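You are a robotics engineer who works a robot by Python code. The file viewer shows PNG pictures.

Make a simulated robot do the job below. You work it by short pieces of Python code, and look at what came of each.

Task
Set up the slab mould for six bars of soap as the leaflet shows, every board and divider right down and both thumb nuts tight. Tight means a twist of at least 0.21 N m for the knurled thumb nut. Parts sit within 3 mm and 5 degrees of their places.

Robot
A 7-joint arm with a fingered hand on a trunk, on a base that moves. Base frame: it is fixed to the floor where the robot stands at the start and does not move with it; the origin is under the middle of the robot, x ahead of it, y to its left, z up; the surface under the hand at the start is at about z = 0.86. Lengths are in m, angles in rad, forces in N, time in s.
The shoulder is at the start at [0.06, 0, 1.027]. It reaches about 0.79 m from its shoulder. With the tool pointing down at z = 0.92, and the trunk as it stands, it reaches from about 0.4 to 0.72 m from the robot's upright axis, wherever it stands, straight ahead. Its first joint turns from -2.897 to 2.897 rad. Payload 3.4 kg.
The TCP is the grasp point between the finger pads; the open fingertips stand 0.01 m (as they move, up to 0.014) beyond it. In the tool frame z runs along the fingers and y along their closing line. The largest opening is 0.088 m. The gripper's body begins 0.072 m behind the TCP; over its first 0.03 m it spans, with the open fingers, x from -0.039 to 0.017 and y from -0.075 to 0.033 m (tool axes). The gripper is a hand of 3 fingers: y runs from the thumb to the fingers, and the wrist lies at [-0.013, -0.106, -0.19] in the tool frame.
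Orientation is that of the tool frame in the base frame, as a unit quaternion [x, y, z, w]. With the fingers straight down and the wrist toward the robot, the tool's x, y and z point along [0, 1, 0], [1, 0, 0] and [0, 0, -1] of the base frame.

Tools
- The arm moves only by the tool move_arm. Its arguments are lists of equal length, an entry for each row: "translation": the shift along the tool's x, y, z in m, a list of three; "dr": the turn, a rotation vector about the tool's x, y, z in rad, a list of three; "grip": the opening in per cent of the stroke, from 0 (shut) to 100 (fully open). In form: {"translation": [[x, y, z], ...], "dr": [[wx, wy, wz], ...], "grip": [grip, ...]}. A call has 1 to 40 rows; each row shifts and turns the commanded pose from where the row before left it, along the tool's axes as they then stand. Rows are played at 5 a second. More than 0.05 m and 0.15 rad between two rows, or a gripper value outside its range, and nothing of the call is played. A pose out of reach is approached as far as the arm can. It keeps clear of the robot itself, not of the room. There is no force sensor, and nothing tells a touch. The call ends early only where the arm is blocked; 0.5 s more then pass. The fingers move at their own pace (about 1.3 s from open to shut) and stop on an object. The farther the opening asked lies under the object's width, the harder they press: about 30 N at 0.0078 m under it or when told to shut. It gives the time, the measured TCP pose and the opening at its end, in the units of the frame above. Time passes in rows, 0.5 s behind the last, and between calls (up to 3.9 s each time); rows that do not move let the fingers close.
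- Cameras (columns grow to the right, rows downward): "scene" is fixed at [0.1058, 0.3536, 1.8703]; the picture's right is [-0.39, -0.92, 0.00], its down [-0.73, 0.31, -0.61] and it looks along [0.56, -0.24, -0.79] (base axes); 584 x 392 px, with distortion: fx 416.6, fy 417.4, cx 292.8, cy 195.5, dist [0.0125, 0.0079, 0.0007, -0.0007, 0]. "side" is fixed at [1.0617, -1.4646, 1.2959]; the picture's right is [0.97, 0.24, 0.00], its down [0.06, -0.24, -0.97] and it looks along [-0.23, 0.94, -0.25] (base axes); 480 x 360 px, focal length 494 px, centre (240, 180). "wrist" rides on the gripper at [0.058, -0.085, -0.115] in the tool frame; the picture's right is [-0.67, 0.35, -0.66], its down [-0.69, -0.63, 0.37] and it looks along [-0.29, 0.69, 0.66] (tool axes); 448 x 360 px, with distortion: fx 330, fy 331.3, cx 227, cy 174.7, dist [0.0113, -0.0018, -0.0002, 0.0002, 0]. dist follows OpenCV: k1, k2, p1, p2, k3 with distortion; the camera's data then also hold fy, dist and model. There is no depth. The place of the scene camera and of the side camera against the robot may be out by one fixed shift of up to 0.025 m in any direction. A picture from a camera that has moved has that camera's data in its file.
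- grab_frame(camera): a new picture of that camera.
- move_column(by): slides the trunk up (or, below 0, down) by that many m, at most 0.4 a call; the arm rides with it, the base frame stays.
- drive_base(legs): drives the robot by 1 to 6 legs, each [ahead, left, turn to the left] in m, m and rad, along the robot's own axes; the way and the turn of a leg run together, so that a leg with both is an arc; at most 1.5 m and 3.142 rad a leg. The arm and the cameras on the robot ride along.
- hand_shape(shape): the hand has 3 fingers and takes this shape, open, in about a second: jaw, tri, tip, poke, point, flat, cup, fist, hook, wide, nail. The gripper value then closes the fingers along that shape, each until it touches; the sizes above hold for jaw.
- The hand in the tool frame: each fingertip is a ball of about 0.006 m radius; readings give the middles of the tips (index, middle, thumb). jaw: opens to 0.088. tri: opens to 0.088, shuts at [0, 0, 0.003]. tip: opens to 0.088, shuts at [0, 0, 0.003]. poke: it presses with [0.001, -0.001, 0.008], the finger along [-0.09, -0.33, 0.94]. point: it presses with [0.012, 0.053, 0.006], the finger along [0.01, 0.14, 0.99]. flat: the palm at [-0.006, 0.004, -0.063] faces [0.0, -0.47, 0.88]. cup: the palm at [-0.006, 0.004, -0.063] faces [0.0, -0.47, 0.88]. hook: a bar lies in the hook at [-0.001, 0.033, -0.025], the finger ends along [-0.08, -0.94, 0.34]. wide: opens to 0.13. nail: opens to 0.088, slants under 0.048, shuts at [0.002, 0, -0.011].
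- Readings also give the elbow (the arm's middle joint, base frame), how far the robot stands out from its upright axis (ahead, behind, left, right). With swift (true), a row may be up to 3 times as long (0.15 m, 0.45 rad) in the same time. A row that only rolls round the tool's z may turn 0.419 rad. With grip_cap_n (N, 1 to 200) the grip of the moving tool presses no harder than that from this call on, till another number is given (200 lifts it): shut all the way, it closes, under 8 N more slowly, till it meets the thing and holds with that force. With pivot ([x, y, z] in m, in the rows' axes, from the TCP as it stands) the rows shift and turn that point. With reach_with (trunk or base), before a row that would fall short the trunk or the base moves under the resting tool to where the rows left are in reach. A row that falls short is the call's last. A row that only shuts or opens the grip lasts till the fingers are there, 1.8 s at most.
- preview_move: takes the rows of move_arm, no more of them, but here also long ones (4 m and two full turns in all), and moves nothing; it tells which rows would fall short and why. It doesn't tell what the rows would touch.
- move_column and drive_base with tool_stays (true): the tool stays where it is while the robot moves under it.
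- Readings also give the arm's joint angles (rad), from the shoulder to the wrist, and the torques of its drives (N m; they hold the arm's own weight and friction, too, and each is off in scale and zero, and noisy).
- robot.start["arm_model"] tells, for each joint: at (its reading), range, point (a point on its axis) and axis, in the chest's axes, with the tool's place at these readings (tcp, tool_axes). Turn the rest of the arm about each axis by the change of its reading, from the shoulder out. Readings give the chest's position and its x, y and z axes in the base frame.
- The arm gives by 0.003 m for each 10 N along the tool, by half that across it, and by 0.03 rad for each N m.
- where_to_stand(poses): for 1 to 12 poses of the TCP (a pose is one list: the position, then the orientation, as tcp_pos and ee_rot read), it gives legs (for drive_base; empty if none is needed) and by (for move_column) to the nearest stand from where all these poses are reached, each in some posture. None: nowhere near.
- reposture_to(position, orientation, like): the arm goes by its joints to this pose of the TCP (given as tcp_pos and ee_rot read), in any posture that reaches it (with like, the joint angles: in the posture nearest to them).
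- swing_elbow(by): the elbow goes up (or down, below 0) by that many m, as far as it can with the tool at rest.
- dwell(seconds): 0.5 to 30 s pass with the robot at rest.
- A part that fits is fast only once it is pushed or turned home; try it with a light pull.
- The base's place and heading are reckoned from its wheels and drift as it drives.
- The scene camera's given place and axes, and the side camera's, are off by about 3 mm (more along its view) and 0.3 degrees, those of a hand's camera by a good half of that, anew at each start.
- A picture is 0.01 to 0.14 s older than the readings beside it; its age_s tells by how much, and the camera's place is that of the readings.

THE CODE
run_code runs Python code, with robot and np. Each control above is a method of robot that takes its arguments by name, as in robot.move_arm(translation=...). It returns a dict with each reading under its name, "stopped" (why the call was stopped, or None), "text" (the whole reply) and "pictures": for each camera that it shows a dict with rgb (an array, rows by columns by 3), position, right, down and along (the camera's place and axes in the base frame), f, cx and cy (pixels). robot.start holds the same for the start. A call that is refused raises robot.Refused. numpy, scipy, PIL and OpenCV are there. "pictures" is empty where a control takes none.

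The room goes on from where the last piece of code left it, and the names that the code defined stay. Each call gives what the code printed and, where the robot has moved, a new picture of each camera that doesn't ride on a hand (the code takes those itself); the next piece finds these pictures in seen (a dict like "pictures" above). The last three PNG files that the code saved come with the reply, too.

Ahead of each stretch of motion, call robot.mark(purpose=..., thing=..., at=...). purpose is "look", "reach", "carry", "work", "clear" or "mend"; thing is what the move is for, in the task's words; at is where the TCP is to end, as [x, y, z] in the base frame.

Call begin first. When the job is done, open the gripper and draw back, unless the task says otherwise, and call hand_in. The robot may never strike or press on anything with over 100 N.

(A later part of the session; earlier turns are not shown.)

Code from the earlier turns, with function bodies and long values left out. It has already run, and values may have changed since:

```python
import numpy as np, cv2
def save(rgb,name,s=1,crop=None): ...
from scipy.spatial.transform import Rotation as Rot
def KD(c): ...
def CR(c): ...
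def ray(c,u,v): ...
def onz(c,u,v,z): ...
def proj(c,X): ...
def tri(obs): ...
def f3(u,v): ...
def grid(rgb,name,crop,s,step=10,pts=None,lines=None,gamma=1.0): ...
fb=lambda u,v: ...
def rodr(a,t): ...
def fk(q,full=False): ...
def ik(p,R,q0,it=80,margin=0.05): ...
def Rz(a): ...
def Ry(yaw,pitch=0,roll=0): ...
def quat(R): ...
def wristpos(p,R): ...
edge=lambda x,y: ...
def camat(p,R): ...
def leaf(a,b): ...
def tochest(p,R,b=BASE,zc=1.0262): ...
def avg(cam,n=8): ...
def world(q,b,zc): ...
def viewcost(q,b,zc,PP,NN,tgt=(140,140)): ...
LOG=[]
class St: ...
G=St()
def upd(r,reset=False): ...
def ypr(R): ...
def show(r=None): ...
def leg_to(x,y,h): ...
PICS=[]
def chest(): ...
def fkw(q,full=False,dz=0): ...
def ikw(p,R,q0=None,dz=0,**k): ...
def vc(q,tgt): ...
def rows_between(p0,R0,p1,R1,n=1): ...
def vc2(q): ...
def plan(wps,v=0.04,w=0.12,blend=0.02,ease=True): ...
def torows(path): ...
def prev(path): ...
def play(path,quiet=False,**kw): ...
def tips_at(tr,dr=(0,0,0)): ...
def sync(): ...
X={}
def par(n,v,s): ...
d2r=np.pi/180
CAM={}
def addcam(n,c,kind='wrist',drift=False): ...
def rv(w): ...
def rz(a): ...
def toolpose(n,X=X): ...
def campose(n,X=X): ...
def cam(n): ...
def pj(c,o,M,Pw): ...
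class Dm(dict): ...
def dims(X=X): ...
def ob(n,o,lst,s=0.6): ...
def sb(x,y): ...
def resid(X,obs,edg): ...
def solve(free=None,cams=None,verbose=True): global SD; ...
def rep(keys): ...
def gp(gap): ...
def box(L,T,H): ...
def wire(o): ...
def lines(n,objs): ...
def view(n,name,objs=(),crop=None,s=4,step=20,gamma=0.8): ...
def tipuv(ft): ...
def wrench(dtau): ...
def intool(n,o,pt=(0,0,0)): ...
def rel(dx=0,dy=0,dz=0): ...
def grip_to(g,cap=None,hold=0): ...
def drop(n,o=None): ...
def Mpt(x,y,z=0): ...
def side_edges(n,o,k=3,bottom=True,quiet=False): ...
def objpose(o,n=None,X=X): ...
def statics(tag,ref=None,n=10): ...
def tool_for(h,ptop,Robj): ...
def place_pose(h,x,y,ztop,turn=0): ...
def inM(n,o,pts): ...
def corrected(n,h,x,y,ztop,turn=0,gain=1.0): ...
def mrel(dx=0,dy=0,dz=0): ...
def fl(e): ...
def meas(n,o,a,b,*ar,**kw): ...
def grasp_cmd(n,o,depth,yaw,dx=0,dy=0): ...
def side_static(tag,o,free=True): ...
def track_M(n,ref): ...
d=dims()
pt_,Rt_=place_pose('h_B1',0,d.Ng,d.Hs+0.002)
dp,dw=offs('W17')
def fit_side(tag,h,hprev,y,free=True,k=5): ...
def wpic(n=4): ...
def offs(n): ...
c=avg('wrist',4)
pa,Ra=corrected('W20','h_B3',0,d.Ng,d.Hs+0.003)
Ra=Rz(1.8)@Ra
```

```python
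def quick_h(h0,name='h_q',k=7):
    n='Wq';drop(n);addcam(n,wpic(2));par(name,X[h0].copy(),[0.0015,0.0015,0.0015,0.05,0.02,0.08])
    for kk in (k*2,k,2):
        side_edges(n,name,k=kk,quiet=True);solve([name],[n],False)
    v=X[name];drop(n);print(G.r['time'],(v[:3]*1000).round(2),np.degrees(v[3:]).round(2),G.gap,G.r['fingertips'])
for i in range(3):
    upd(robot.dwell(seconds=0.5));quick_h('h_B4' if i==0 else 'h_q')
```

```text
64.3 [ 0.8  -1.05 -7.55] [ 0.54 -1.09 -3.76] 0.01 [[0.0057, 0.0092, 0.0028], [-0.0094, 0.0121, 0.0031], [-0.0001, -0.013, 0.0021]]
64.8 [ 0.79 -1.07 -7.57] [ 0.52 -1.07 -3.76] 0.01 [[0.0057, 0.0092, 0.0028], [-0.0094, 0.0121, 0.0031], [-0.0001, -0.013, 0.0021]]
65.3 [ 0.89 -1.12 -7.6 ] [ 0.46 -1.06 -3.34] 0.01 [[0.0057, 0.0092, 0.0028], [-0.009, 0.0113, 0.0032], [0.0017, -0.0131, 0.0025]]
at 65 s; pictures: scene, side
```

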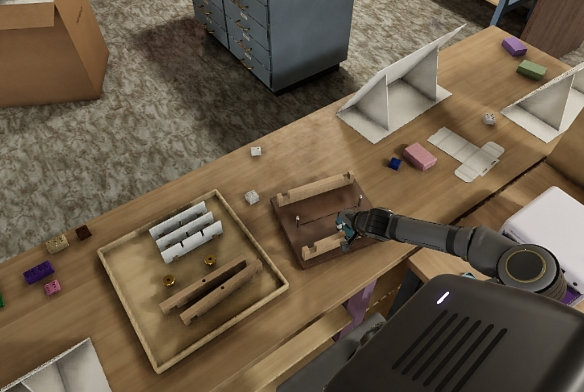

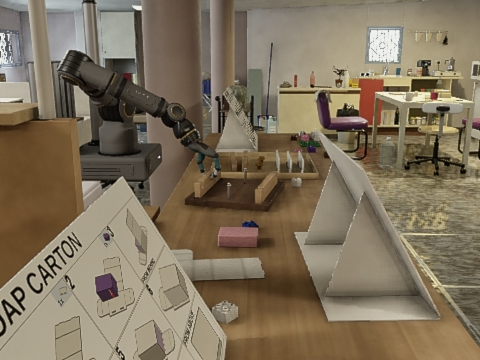

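```python
def edge_pose(h,x,yedge,zedge,roll,H,T,side=-1,turn=0):
    """tool pose with the part's bottom edge (side: -1 finger side, +1 thumb side) at mould coordinates; x along the part, yedge across"""
    p,R=objpose('M');Rb=R@Rz(turn);Ro=Rb@Rot.from_euler('x',-side*roll,degrees=True).as_matrix()
    e=p+Rb@np.array([x,yedge,zedge]);top=e-Ro@np.array([0,side*T/2,-H])
    return tool_for(h,top,Ro)
def cmd(pose,off):
    return pose[0]-off[0],rv(-off[1])@pose[1]
o20,o21=offs('W20'),offs('W21');off=((o20[0]+o21[0])/2,(o20[1]+o21[1])/2);print(off)
d=dims();T=0.0175;yw=d.Ng-T/2-0.0003
E=lambda dy,z,r:cmd(edge_pose('h_q',0,yw+dy,z,r,d.Hs,T),off)
w1=E(0.003,0.0015,7);w2=E(0.003,-0.0016,7);w3=E(-0.0013,-0.0019,7);w4=E(-0.001,-0.0022,3);w5=E(-0.0003,-0.003,0)
print(w1[0]-G.pc,ypr(w1[1]),w5[0]-G.pc,ypr(w5[1]))
tau0=np.array(G.r['joint torques'])
robot.mark(purpose='work',thing='side board',at=w5[0].tolist())
play(plan([(*w1,0,0.003),(*w2,0,0.0015),(*w3,0,0.0015),(*w4,0,0.002),(*w5,0,0.002)],v=0.002,w=0.04,blend=0.0002));print(G.r['fingertips'],wrench(np.array(G.r['joint torques'])-tau0))
fit_side('22','h_B5','h_q',d.Ng,free=False,k=6)
view('W22','a.png',['h_B5','M'],s=3);view('W22','b.png',s=3);view('D22','c.png',['h_B5'],crop=(180,155,240,210),s=12,step=10)
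```

```text
(array([-0.    ,  0.0009, -0.0001]), array([-0.0002, -0.0008, -0.0025]))
[ 0.0025 -0.0016 -0.0007] [-4.3652  6.5983  0.6734] [ 0.0014 -0.0015 -0.0059] [-4.3445 -0.3898  1.0829]
t 68.5 stop None tcp [ 0.6196 -0.0188  0.9181] err mm [0.3218 1.577  3.7428] ZYX [-4.3018 -0.5213  1.236 ] roterr deg [ 0.1427 -0.1426  0.0439] gap 0.0093
  q [ 1.932  0.979  1.375  2.367 -1.899  0.55   1.065] tau [0.47, -5.01, 2.36, -1.85, -0.06, 0.2, 0.04] chest [0.1963, 0.0803, 1.116] elbow [0.2544, -0.1304, 1.2548]
[[0.0057, 0.0092, 0.0028], [-0.0088, 0.0096, 0.0027], [0.0027, -0.0139, 0.0027]] [2.5936 0.0376 7.1738 0.1775 1.0231 0.2539]
W22 M Lsl/2,Wsl/2,0 | Lsl/2,-Wsl/2,0 [-1.0, -0.6, -0.7]
W22 M Bx/2,-By/2,0 | Bx/2,By/2,0 []
D22 h_B5 -Ls/2,Ts/2,-Hs | -Ls/2,Ts/2,0 [0.3]
D22 h_B5 -Ls/2,-Ts/2,-Hs | -Ls/2,-Ts/2,0 [-0.8]
S22 h_B5 -Ls/2,-Ts/2,0 | Ls/2,-Ts/2,0 [-0.1, 0.8, -1.4]
S22 h_B5 Ls/2,-Ts/2,0 | Ls/2,-Ts/2,-Hs [1.6, 1.5, 1.5]
rms 1.55 n 38 it 4
h_B5 [0.82, 3.5, -7.63, -0.63, 2.88, -8.15] ± [0.2, 0.3, 0.35, 0.96, 0.28, 0.19]
p_W22 [0.36, -0.13, -0.77, -0.02, 0.01, -0.06] ± [0.52, 0.2, 0.49, 0.08, 0.08, 0.08]
[[-117.6815  -17.5509   -7.9408]
 [   3.7116   -6.8313    0.2886]
 [ 125.1046    3.8882    8.518 ]
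 [   0.7057   -5.9228   43.4454]]
(array([0.0007, 0.0019, 0.003 ]), array([ 0.0006, -0.0031,  0.0003]))
W22 h_B5 -Ls/2,Ts/2,-Hs | Ls/2,Ts/2,-Hs [2.2, -2.9, 2.6, -4.8]
at 69 s; pictures: scene, side, a.png, b.png, c.png
```

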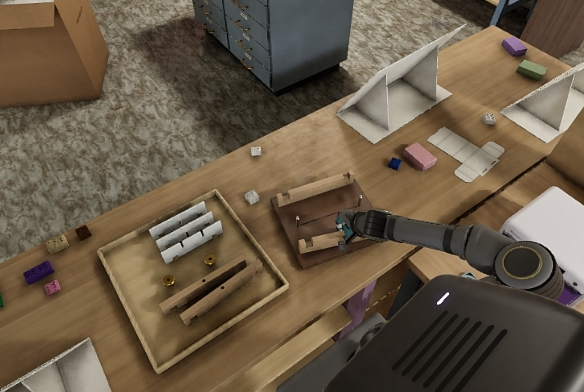

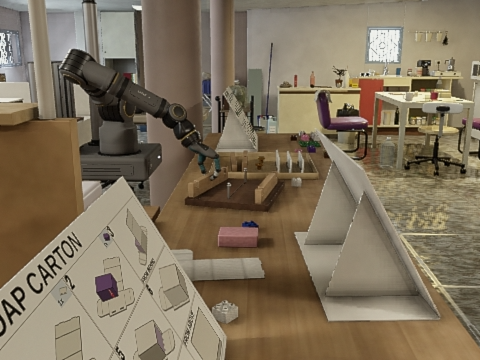

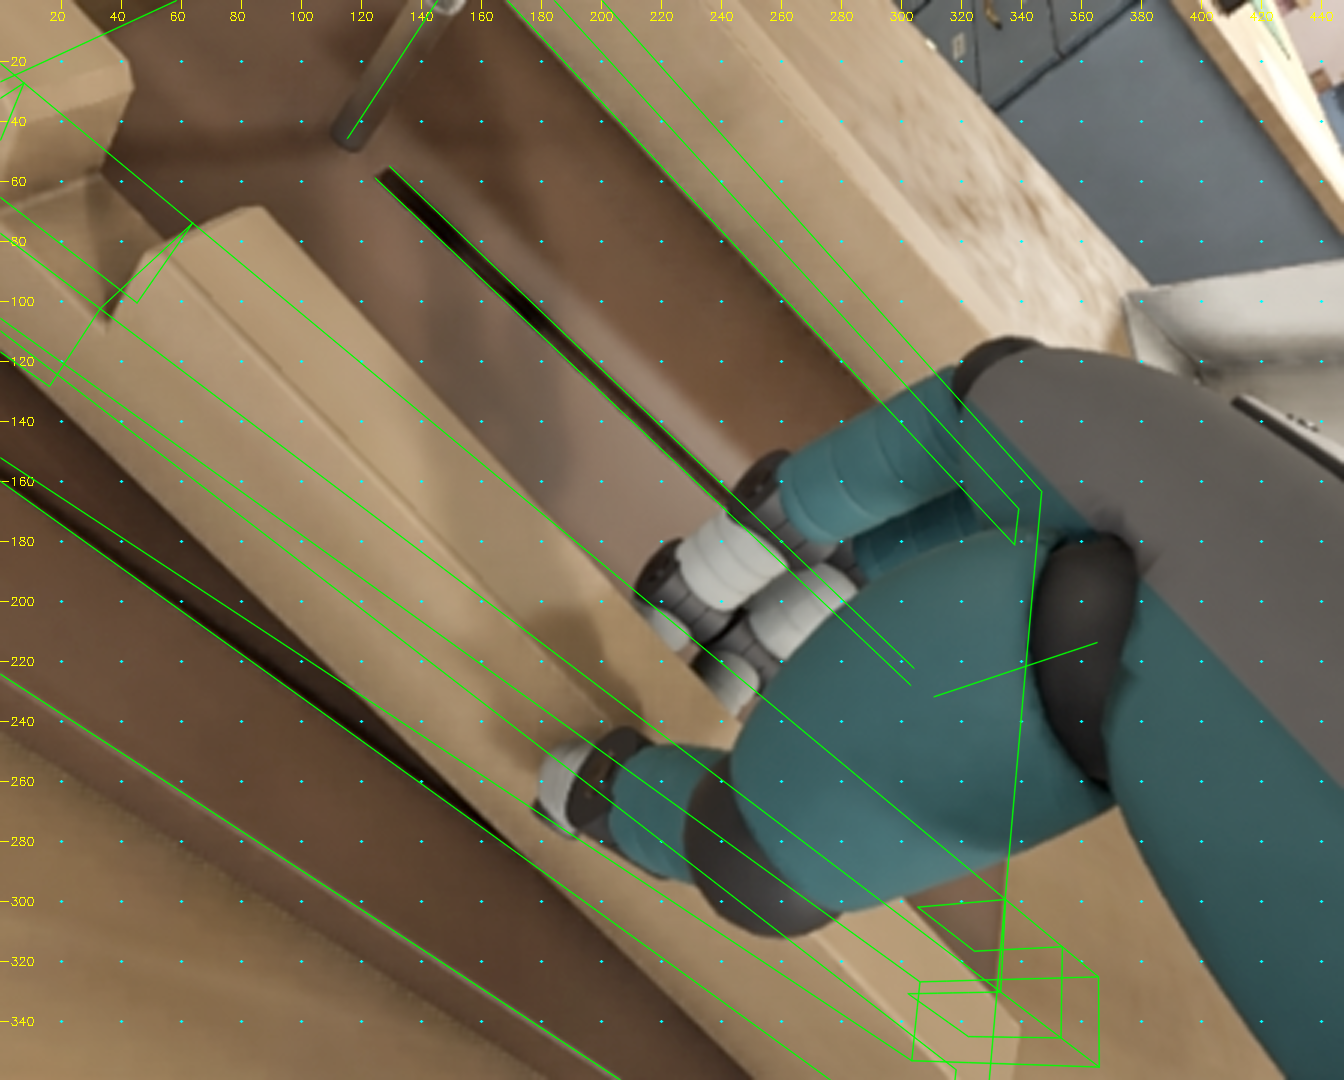

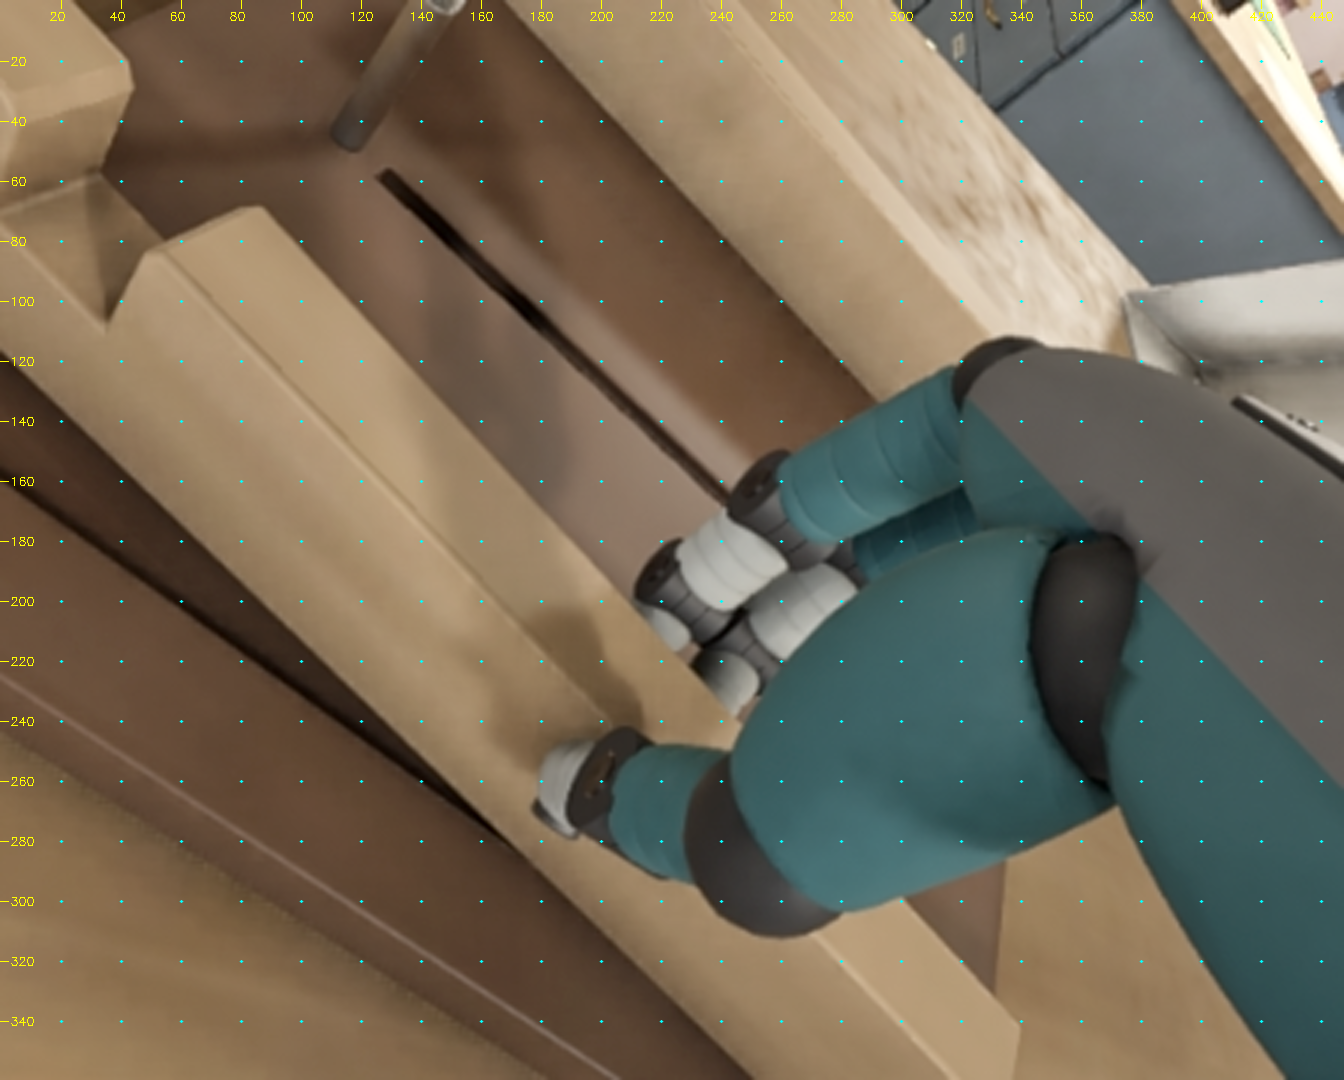

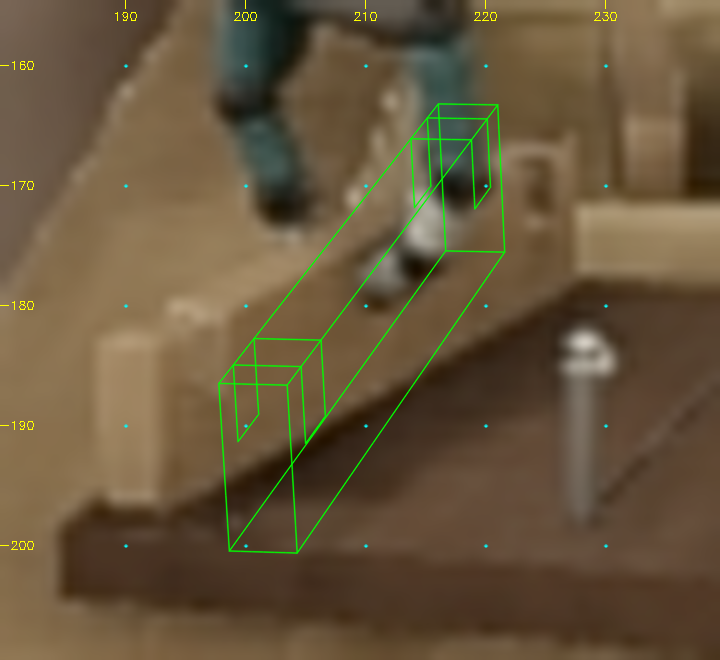

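```python
drop('W22','h_B5');drop('S22');drop('D22')
robot.mark(purpose='mend',thing='side board',at=(G.pc+[0,0,0.007]).tolist())
a=G.pc+[0,0,0.003]
X['h_q'][5]=0
b,Rb=cmd(edge_pose('h_q',0,yw,0.003,0,d.Hs,T),off);print(b-G.pc,ypr(Rb))
play([(a,G.Rc.copy(),0.),(a,G.Rc.copy(),0.)],grip_cap_n=9);print(G.r['fingertips'])
play(plan([(np.r_[G.pc[:2],b[2]],G.Rc,0,0.002),(b,Rb,0,0.002)],v=0.002,w=0.02,blend=0.0003));print(G.r['fingertips'])
fit_side('23','h_B6','h_q',d.Ng,free=True,k=7)
view('W23','a.png',['h_B6','M'],s=3)
```

```text
[-0.0002  0.0001  0.006 ] [-1.0082 -0.4216  1.0725]
t 69.6 stop None tcp [ 0.6188 -0.019   0.9182] err mm [-0.4782  1.377   0.8428] ZYX [-4.4642 -0.6036  1.1589] roterr deg [ 0.0593 -0.219  -0.1191] gap 0.0126
  q [ 1.934  0.976  1.379  2.365 -1.892  0.55   1.061] tau [0.0, -5.49, 4.35, -2.84, -0.12, -0.36, 0.08] chest [0.1966, 0.08, 1.116] elbow [0.2565, -0.1289, 1.255]
[[0.0057, 0.0092, 0.0028], [-0.0098, 0.0121, 0.0032], [-0.0005, -0.0149, 0.0019]]
t 71.2 stop None tcp [ 0.6182 -0.0185  0.92  ] err mm [-0.8295  1.8064 -0.358 ] ZYX [-1.3029 -0.6353  1.1418] roterr deg [ 0.0649 -0.2151 -0.294 ] gap 0.0126
  q [ 1.95   0.962  1.381  2.36  -1.826  0.504  0.956] tau [0.32, -5.88, 4.66, -2.69, -0.03, -0.46, 0.07] chest [0.1966, 0.0801, 1.116] elbow [0.2518, -0.1274, 1.2595]
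[[0.0056, 0.011, 0.0044], [-0.0094, 0.0122, 0.0043], [0.0003, -0.015, 0.0022]]
W23 M Lsl/2,Wsl/2,0 | Lsl/2,-Wsl/2,0 [-0.9, -0.9, -0.7]
W23 M Bx/2,-By/2,0 | Bx/2,By/2,0 [0.7, 0.9, 0.9, 0.9]
D23 h_B6 -Ls/2,Ts/2,-Hs | -Ls/2,Ts/2,0 [0.1, 0.1, -0.1, -0.0]
D23 h_B6 -Ls/2,-Ts/2,-Hs | -Ls/2,-Ts/2,0 [0.4, 0.4, 0.3, 0.3]
D23 h_B6 -Ls/2,-Ts/2,-Hs | -Ls/2,Ts/2,-Hs [-0.2, -0.3]
D23 h_B6 -Ls/2,-Ts/2,-Hs | Ls/2,-Ts/2,-Hs [0.4, 0.7, 0.6, 0.6, 0.5, 0.5, 0.4, 0.4]
S23 h_B6 -Ls/2,Ts/2,-Hs | Ls/2,Ts/2,-Hs [0.1, 0.1, 0.1, 0.1, 0.1, 0.2]
S23 h_B6 -Ls/2,-Ts/2,0 | Ls/2,-Ts/2,0 [0.1, 0.2, 0.1, 0.2, 0.1]
S23 h_B6 Ls/2,-Ts/2,0 | Ls/2,-Ts/2,-Hs [0.2, 0.1, 0.1, 0.1]
rms 0.35 n 111 it 2
h_B6 [0.53, -0.99, -7.1, 2.19, -0.42, -2.24] ± [0.12, 0.14, 0.15, 0.17, 0.14, 0.1]
p_W23 [0.62, -0.22, -0.74, 0.03, 0.0, -0.03] ± [0.24, 0.18, 0.25, 0.07, 0.07, 0.07]
[[-121.2933   -3.6316    1.0359]
 [   0.7632    0.5931    2.838 ]
 [ 122.8198    4.8178    4.6401]
 [   0.1635   -0.5298   46.0902]]
(array([0.0001, 0.0014, 0.0003]), array([ 0.003 , -0.0047, -0.0073]))
W23 h_B6 -Ls/2,Ts/2,-Hs | Ls/2,Ts/2,-Hs [-0.1, -0.1, -0.1, -0.1, -0.1, 0.0, 0.1, -0.0, 0.0]
at 71 s; pictures: scene, side, a.png
```

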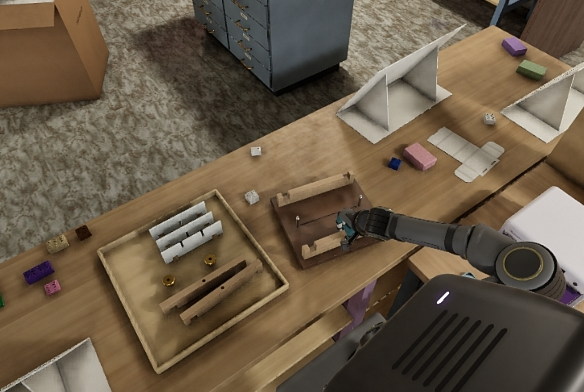

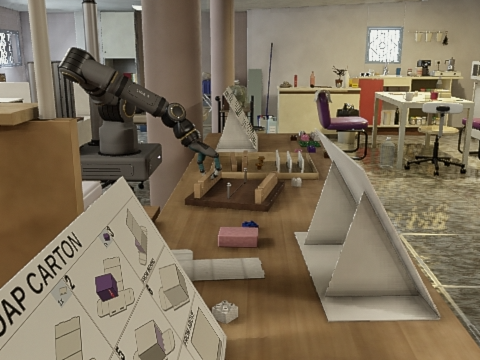

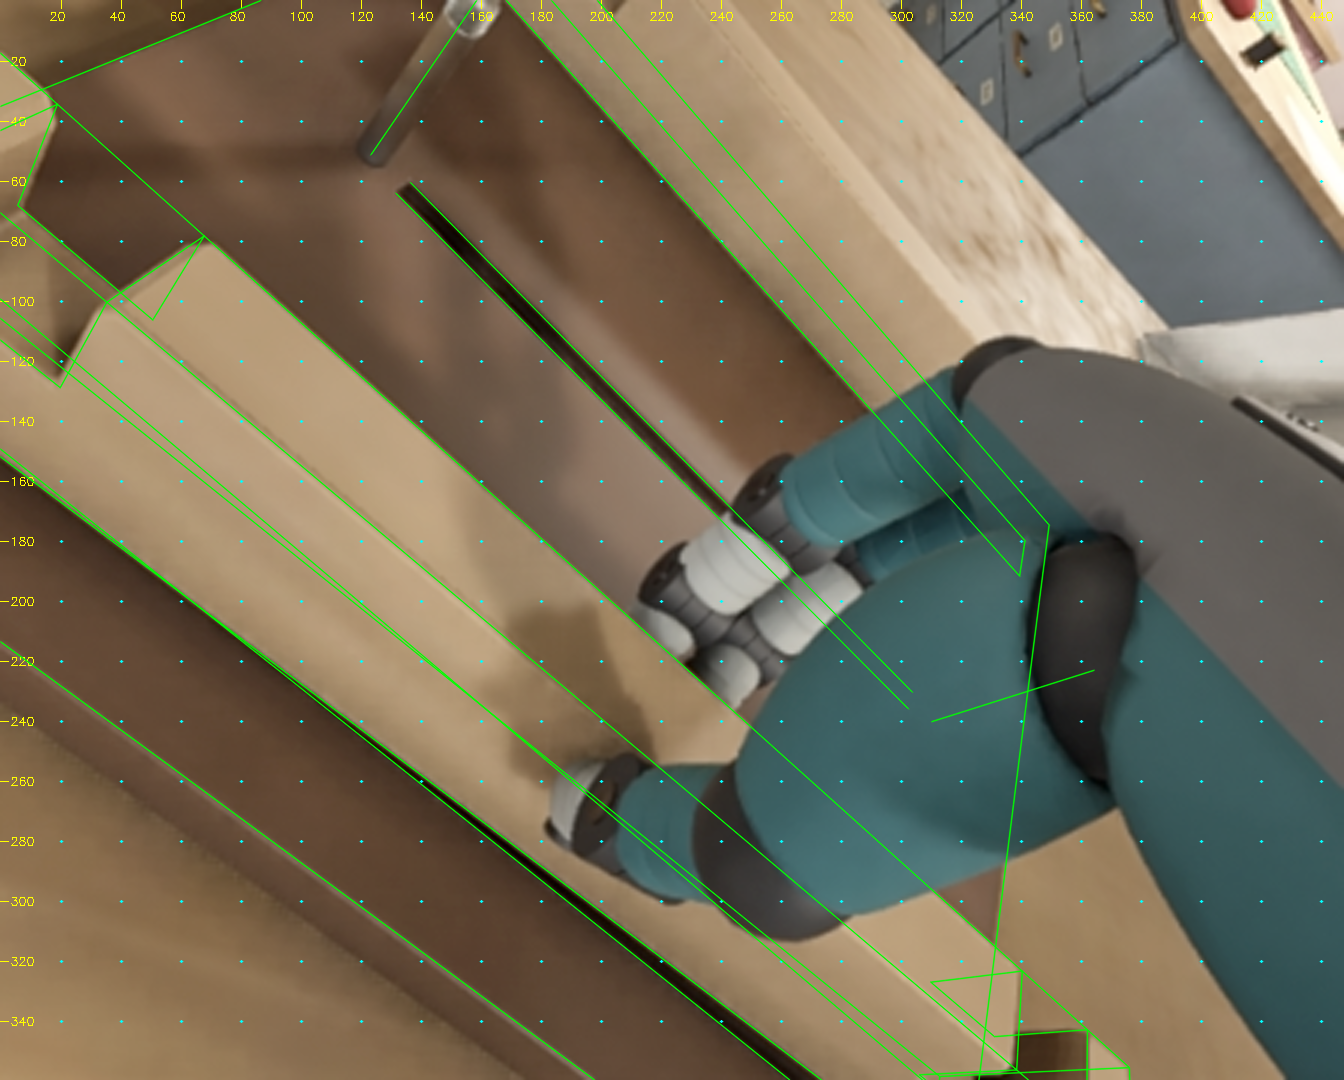

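```python
o23=offs('W23');off=((o20[0]+o21[0]+o23[0])/3,(o20[1]+o21[1]+o23[1])/3)
par('h_u',X['h_B6'].copy(),0.01);X['h_u'][5]=-1.3*d2r
E=lambda dy,z,r,h='h_u':cmd(edge_pose(h,0,yw+dy,z,r,d.Hs,T),off)
w1=E(0.007,0.002,12)
robot.mark(purpose='work',thing='side board',at=w1[0].tolist())
play(plan([(*w1,0,0.003)],v=0.003,w=0.04));print(G.r['fingertips'])
fit_side('24','h_B7','h_B6',d.Ng,free=True,k=7)
print('low edge',inM('W24','h_B7',[[-d.Ls/2,-T/2,-d.Hs],[d.Ls/2,-T/2,-d.Hs]])-[0,yw*1000,0])
view('W24','a.png',['h_B7','M'],s=3)
```

```text
t 72.9 stop None tcp [ 0.6183 -0.0185  0.9202] err mm [-1.4521  1.7499 -0.3621] ZYX [-2.5181  9.6558  0.0313] roterr deg [-0.092  -0.2719 -0.255 ] gap 0.0119
  q [ 1.813  0.937  1.372  2.227 -1.485  0.667  0.73 ] tau [-0.52, -6.47, 4.42, -3.65, 0.04, -0.29, 0.14] chest [0.1967, 0.0801, 1.116] elbow [0.2831, -0.1226, 1.2651]
[[0.0056, 0.011, 0.0044], [-0.0087, 0.0114, 0.0026], [0.0006, -0.0152, 0.003]]
W24 M Lsl/2,Wsl/2,0 | Lsl/2,-Wsl/2,0 [-0.4, -0.3, 0.4]
W24 M Bx/2,-By/2,0 | Bx/2,By/2,0 [-0.7, -0.6, -0.5]
D24 h_B7 -Ls/2,Ts/2,-Hs | -Ls/2,Ts/2,0 [0.8, 0.4, 0.1, 0.4]
D24 h_B7 -Ls/2,-Ts/2,-Hs | -Ls/2,-Ts/2,0 [0.5, 0.4, 0.5, 0.3]
D24 h_B7 -Ls/2,-Ts/2,-Hs | -Ls/2,Ts/2,-Hs [0.2, -0.0]
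D24 h_B7 -Ls/2,-Ts/2,-Hs | Ls/2,-Ts/2,-Hs [-0.4, 0.4, 0.4, 0.3, 0.2, 0.2, 0.1, 0.0]
S24 h_B7 -Ls/2,Ts/2,-Hs | Ls/2,Ts/2,-Hs [0.3, 0.4, 0.3, 0.4, 0.3, 0.4]
S24 h_B7 -Ls/2,-Ts/2,0 | Ls/2,-Ts/2,0 [0.1, 0.4, 0.3, 0.4, 0.4]
S24 h_B7 Ls/2,-Ts/2,0 | Ls/2,-Ts/2,-Hs [0.2, 0.4, 0.2, -0.0]
rms 0.42 n 112 it 2
h_B7 [0.57, -1.43, -7.1, 1.17, -0.34, -0.58] ± [0.12, 0.14, 0.15, 0.17, 0.14, 0.1]
p_W24 [0.92, 0.01, 0.22, 0.02, -0.01, -0.02] ± [0.23, 0.18, 0.27, 0.07, 0.08, 0.07]
[[-121.3716    7.2936    3.4489]
 [   0.7614    5.7764    3.0916]
 [ 122.8944    4.2591    2.7343]
 [   0.7839   -2.4222   45.5788]]
(array([ 0.0004,  0.0018, -0.0006]), array([-0.0011, -0.0031, -0.004 ]))
W24 h_B7 -Ls/2,Ts/2,-Hs | Ls/2,Ts/2,-Hs [-0.2, -0.1, -0.1, -0.0, -0.0, -0.0, -0.0, 0.0]
low edge [[-121.4832    7.7528    1.7912]
 [ 122.7828    4.7183    1.0767]]
at 73 s; pictures: scene, side, a.png
```

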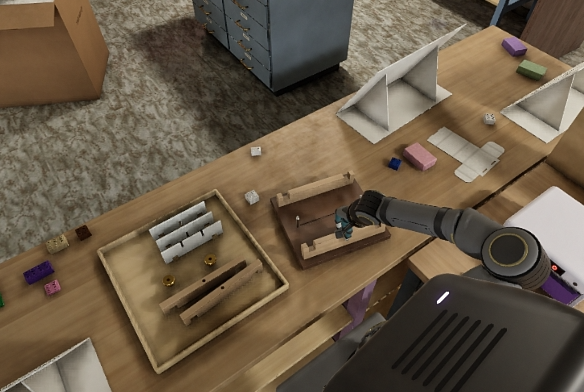

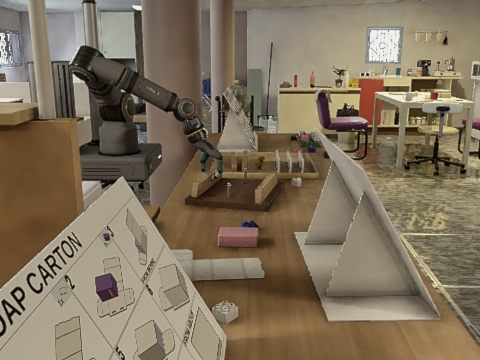

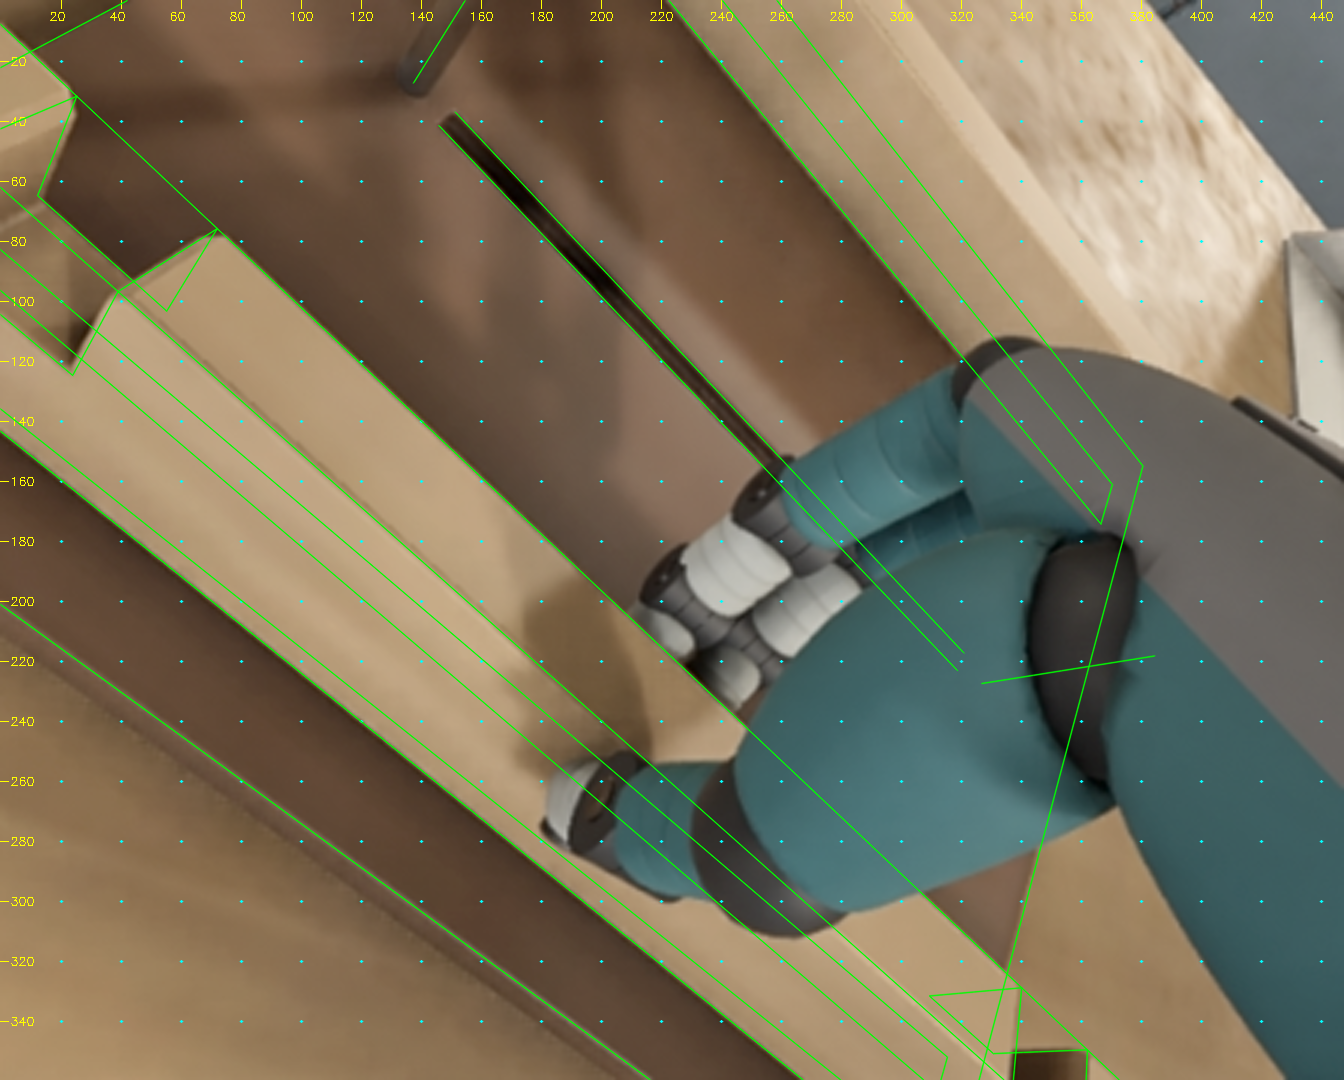

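```python
off=offs('W24')
E=lambda dy,z,r,h='h_B7':cmd(edge_pose(h,0,yw+dy,z,r,d.Hs,T),off)
w2=E(0.0058,-0.0017,11);w3=E(-0.0014,-0.0021,11);w4=E(-0.0012,-0.0023,4);w5=E(-0.0003,-0.0032,0)
tau0=np.array(G.r['joint torques'])
robot.mark(purpose='work',thing='side board',at=w5[0].tolist())
play(plan([(*w2,0,0.002),(*w3,0,0.002),(*w4,0,0.003),(*w5,0,0.003)],v=0.002,w=0.045,blend=0.0002));print(G.r['fingertips'],wrench(np.array(G.r['joint torques'])-tau0))
fit_side('25','h_B8','h_B7',d.Ng,free=False,k=6)
view('W25','a.png',['h_B8','M'],s=3);view('W25','b.png',s=3);view('D25','c.png',['h_B8'],crop=(180,155,240,210),s=12,step=10)
```

```text
t 75.9 stop None tcp [ 0.6185 -0.0193  0.9167] err mm [-0.7908  1.701   1.4787] ZYX [-1.4636 -1.1281  0.5007] roterr deg [ 0.0993 -0.1431  0.0489] gap 0.0118
  q [ 1.934  0.958  1.354  2.365 -1.897  0.499  1.018] tau [0.34, -4.97, 3.62, -2.25, -0.07, -0.21, 0.12] chest [0.1965, 0.0801, 1.1164] elbow [0.2552, -0.1259, 1.2609]
[[0.0056, 0.011, 0.0044], [-0.0084, 0.0111, 0.003], [0.0005, -0.0145, 0.0033]] [ 6.5553 -1.8333  6.2371  0.1141  2.9091  0.615 ]
W25 M Lsl/2,Wsl/2,0 | Lsl/2,-Wsl/2,0 [-0.6, -0.5, -0.3]
W25 M Bx/2,-By/2,0 | Bx/2,By/2,0 [0.4, 0.6, 0.6, 0.8]
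D25 h_B8 -Ls/2,Ts/2,-Hs | -Ls/2,Ts/2,0 [0.3, 0.4, 0.1, 0.3]
D25 h_B8 -Ls/2,-Ts/2,-Hs | -Ls/2,-Ts/2,0 [-0.0, 0.2, 0.2]
S25 h_B8 -Ls/2,-Ts/2,0 | Ls/2,-Ts/2,0 [0.1, -0.0, -0.0, 0.0, -0.0]
S25 h_B8 Ls/2,-Ts/2,0 | Ls/2,-Ts/2,-Hs [-0.1, 0.0, 0.5, 0.5]
rms 0.4 n 82 it 2
h_B8 [0.89, -1.47, -7.31, 1.1, -1.38, -0.2] ± [0.15, 0.14, 0.16, 0.43, 0.16, 0.12]
p_W25 [0.17, 0.05, -0.85, 0.02, 0.03, -0.02] ± [0.33, 0.19, 0.34, 0.08, 0.08, 0.07]
[[-122.9318    0.2366    0.165 ]
 [  -0.8042   -0.0769   -1.7448]
 [ 121.3234   -0.3905   -3.6547]
 [  -0.1276   -0.0892   41.5208]]
(array([-0.0001,  0.0014,  0.0006]), array([ 0.0015, -0.0018,  0.0004]))
W25 h_B8 -Ls/2,Ts/2,-Hs | Ls/2,Ts/2,-Hs [-0.5, -0.4, 0.1, 0.3, 0.5, 0.7, 0.8, 1.0]
at 76 s; pictures: scene, side, a.png, b.png, c.png
```

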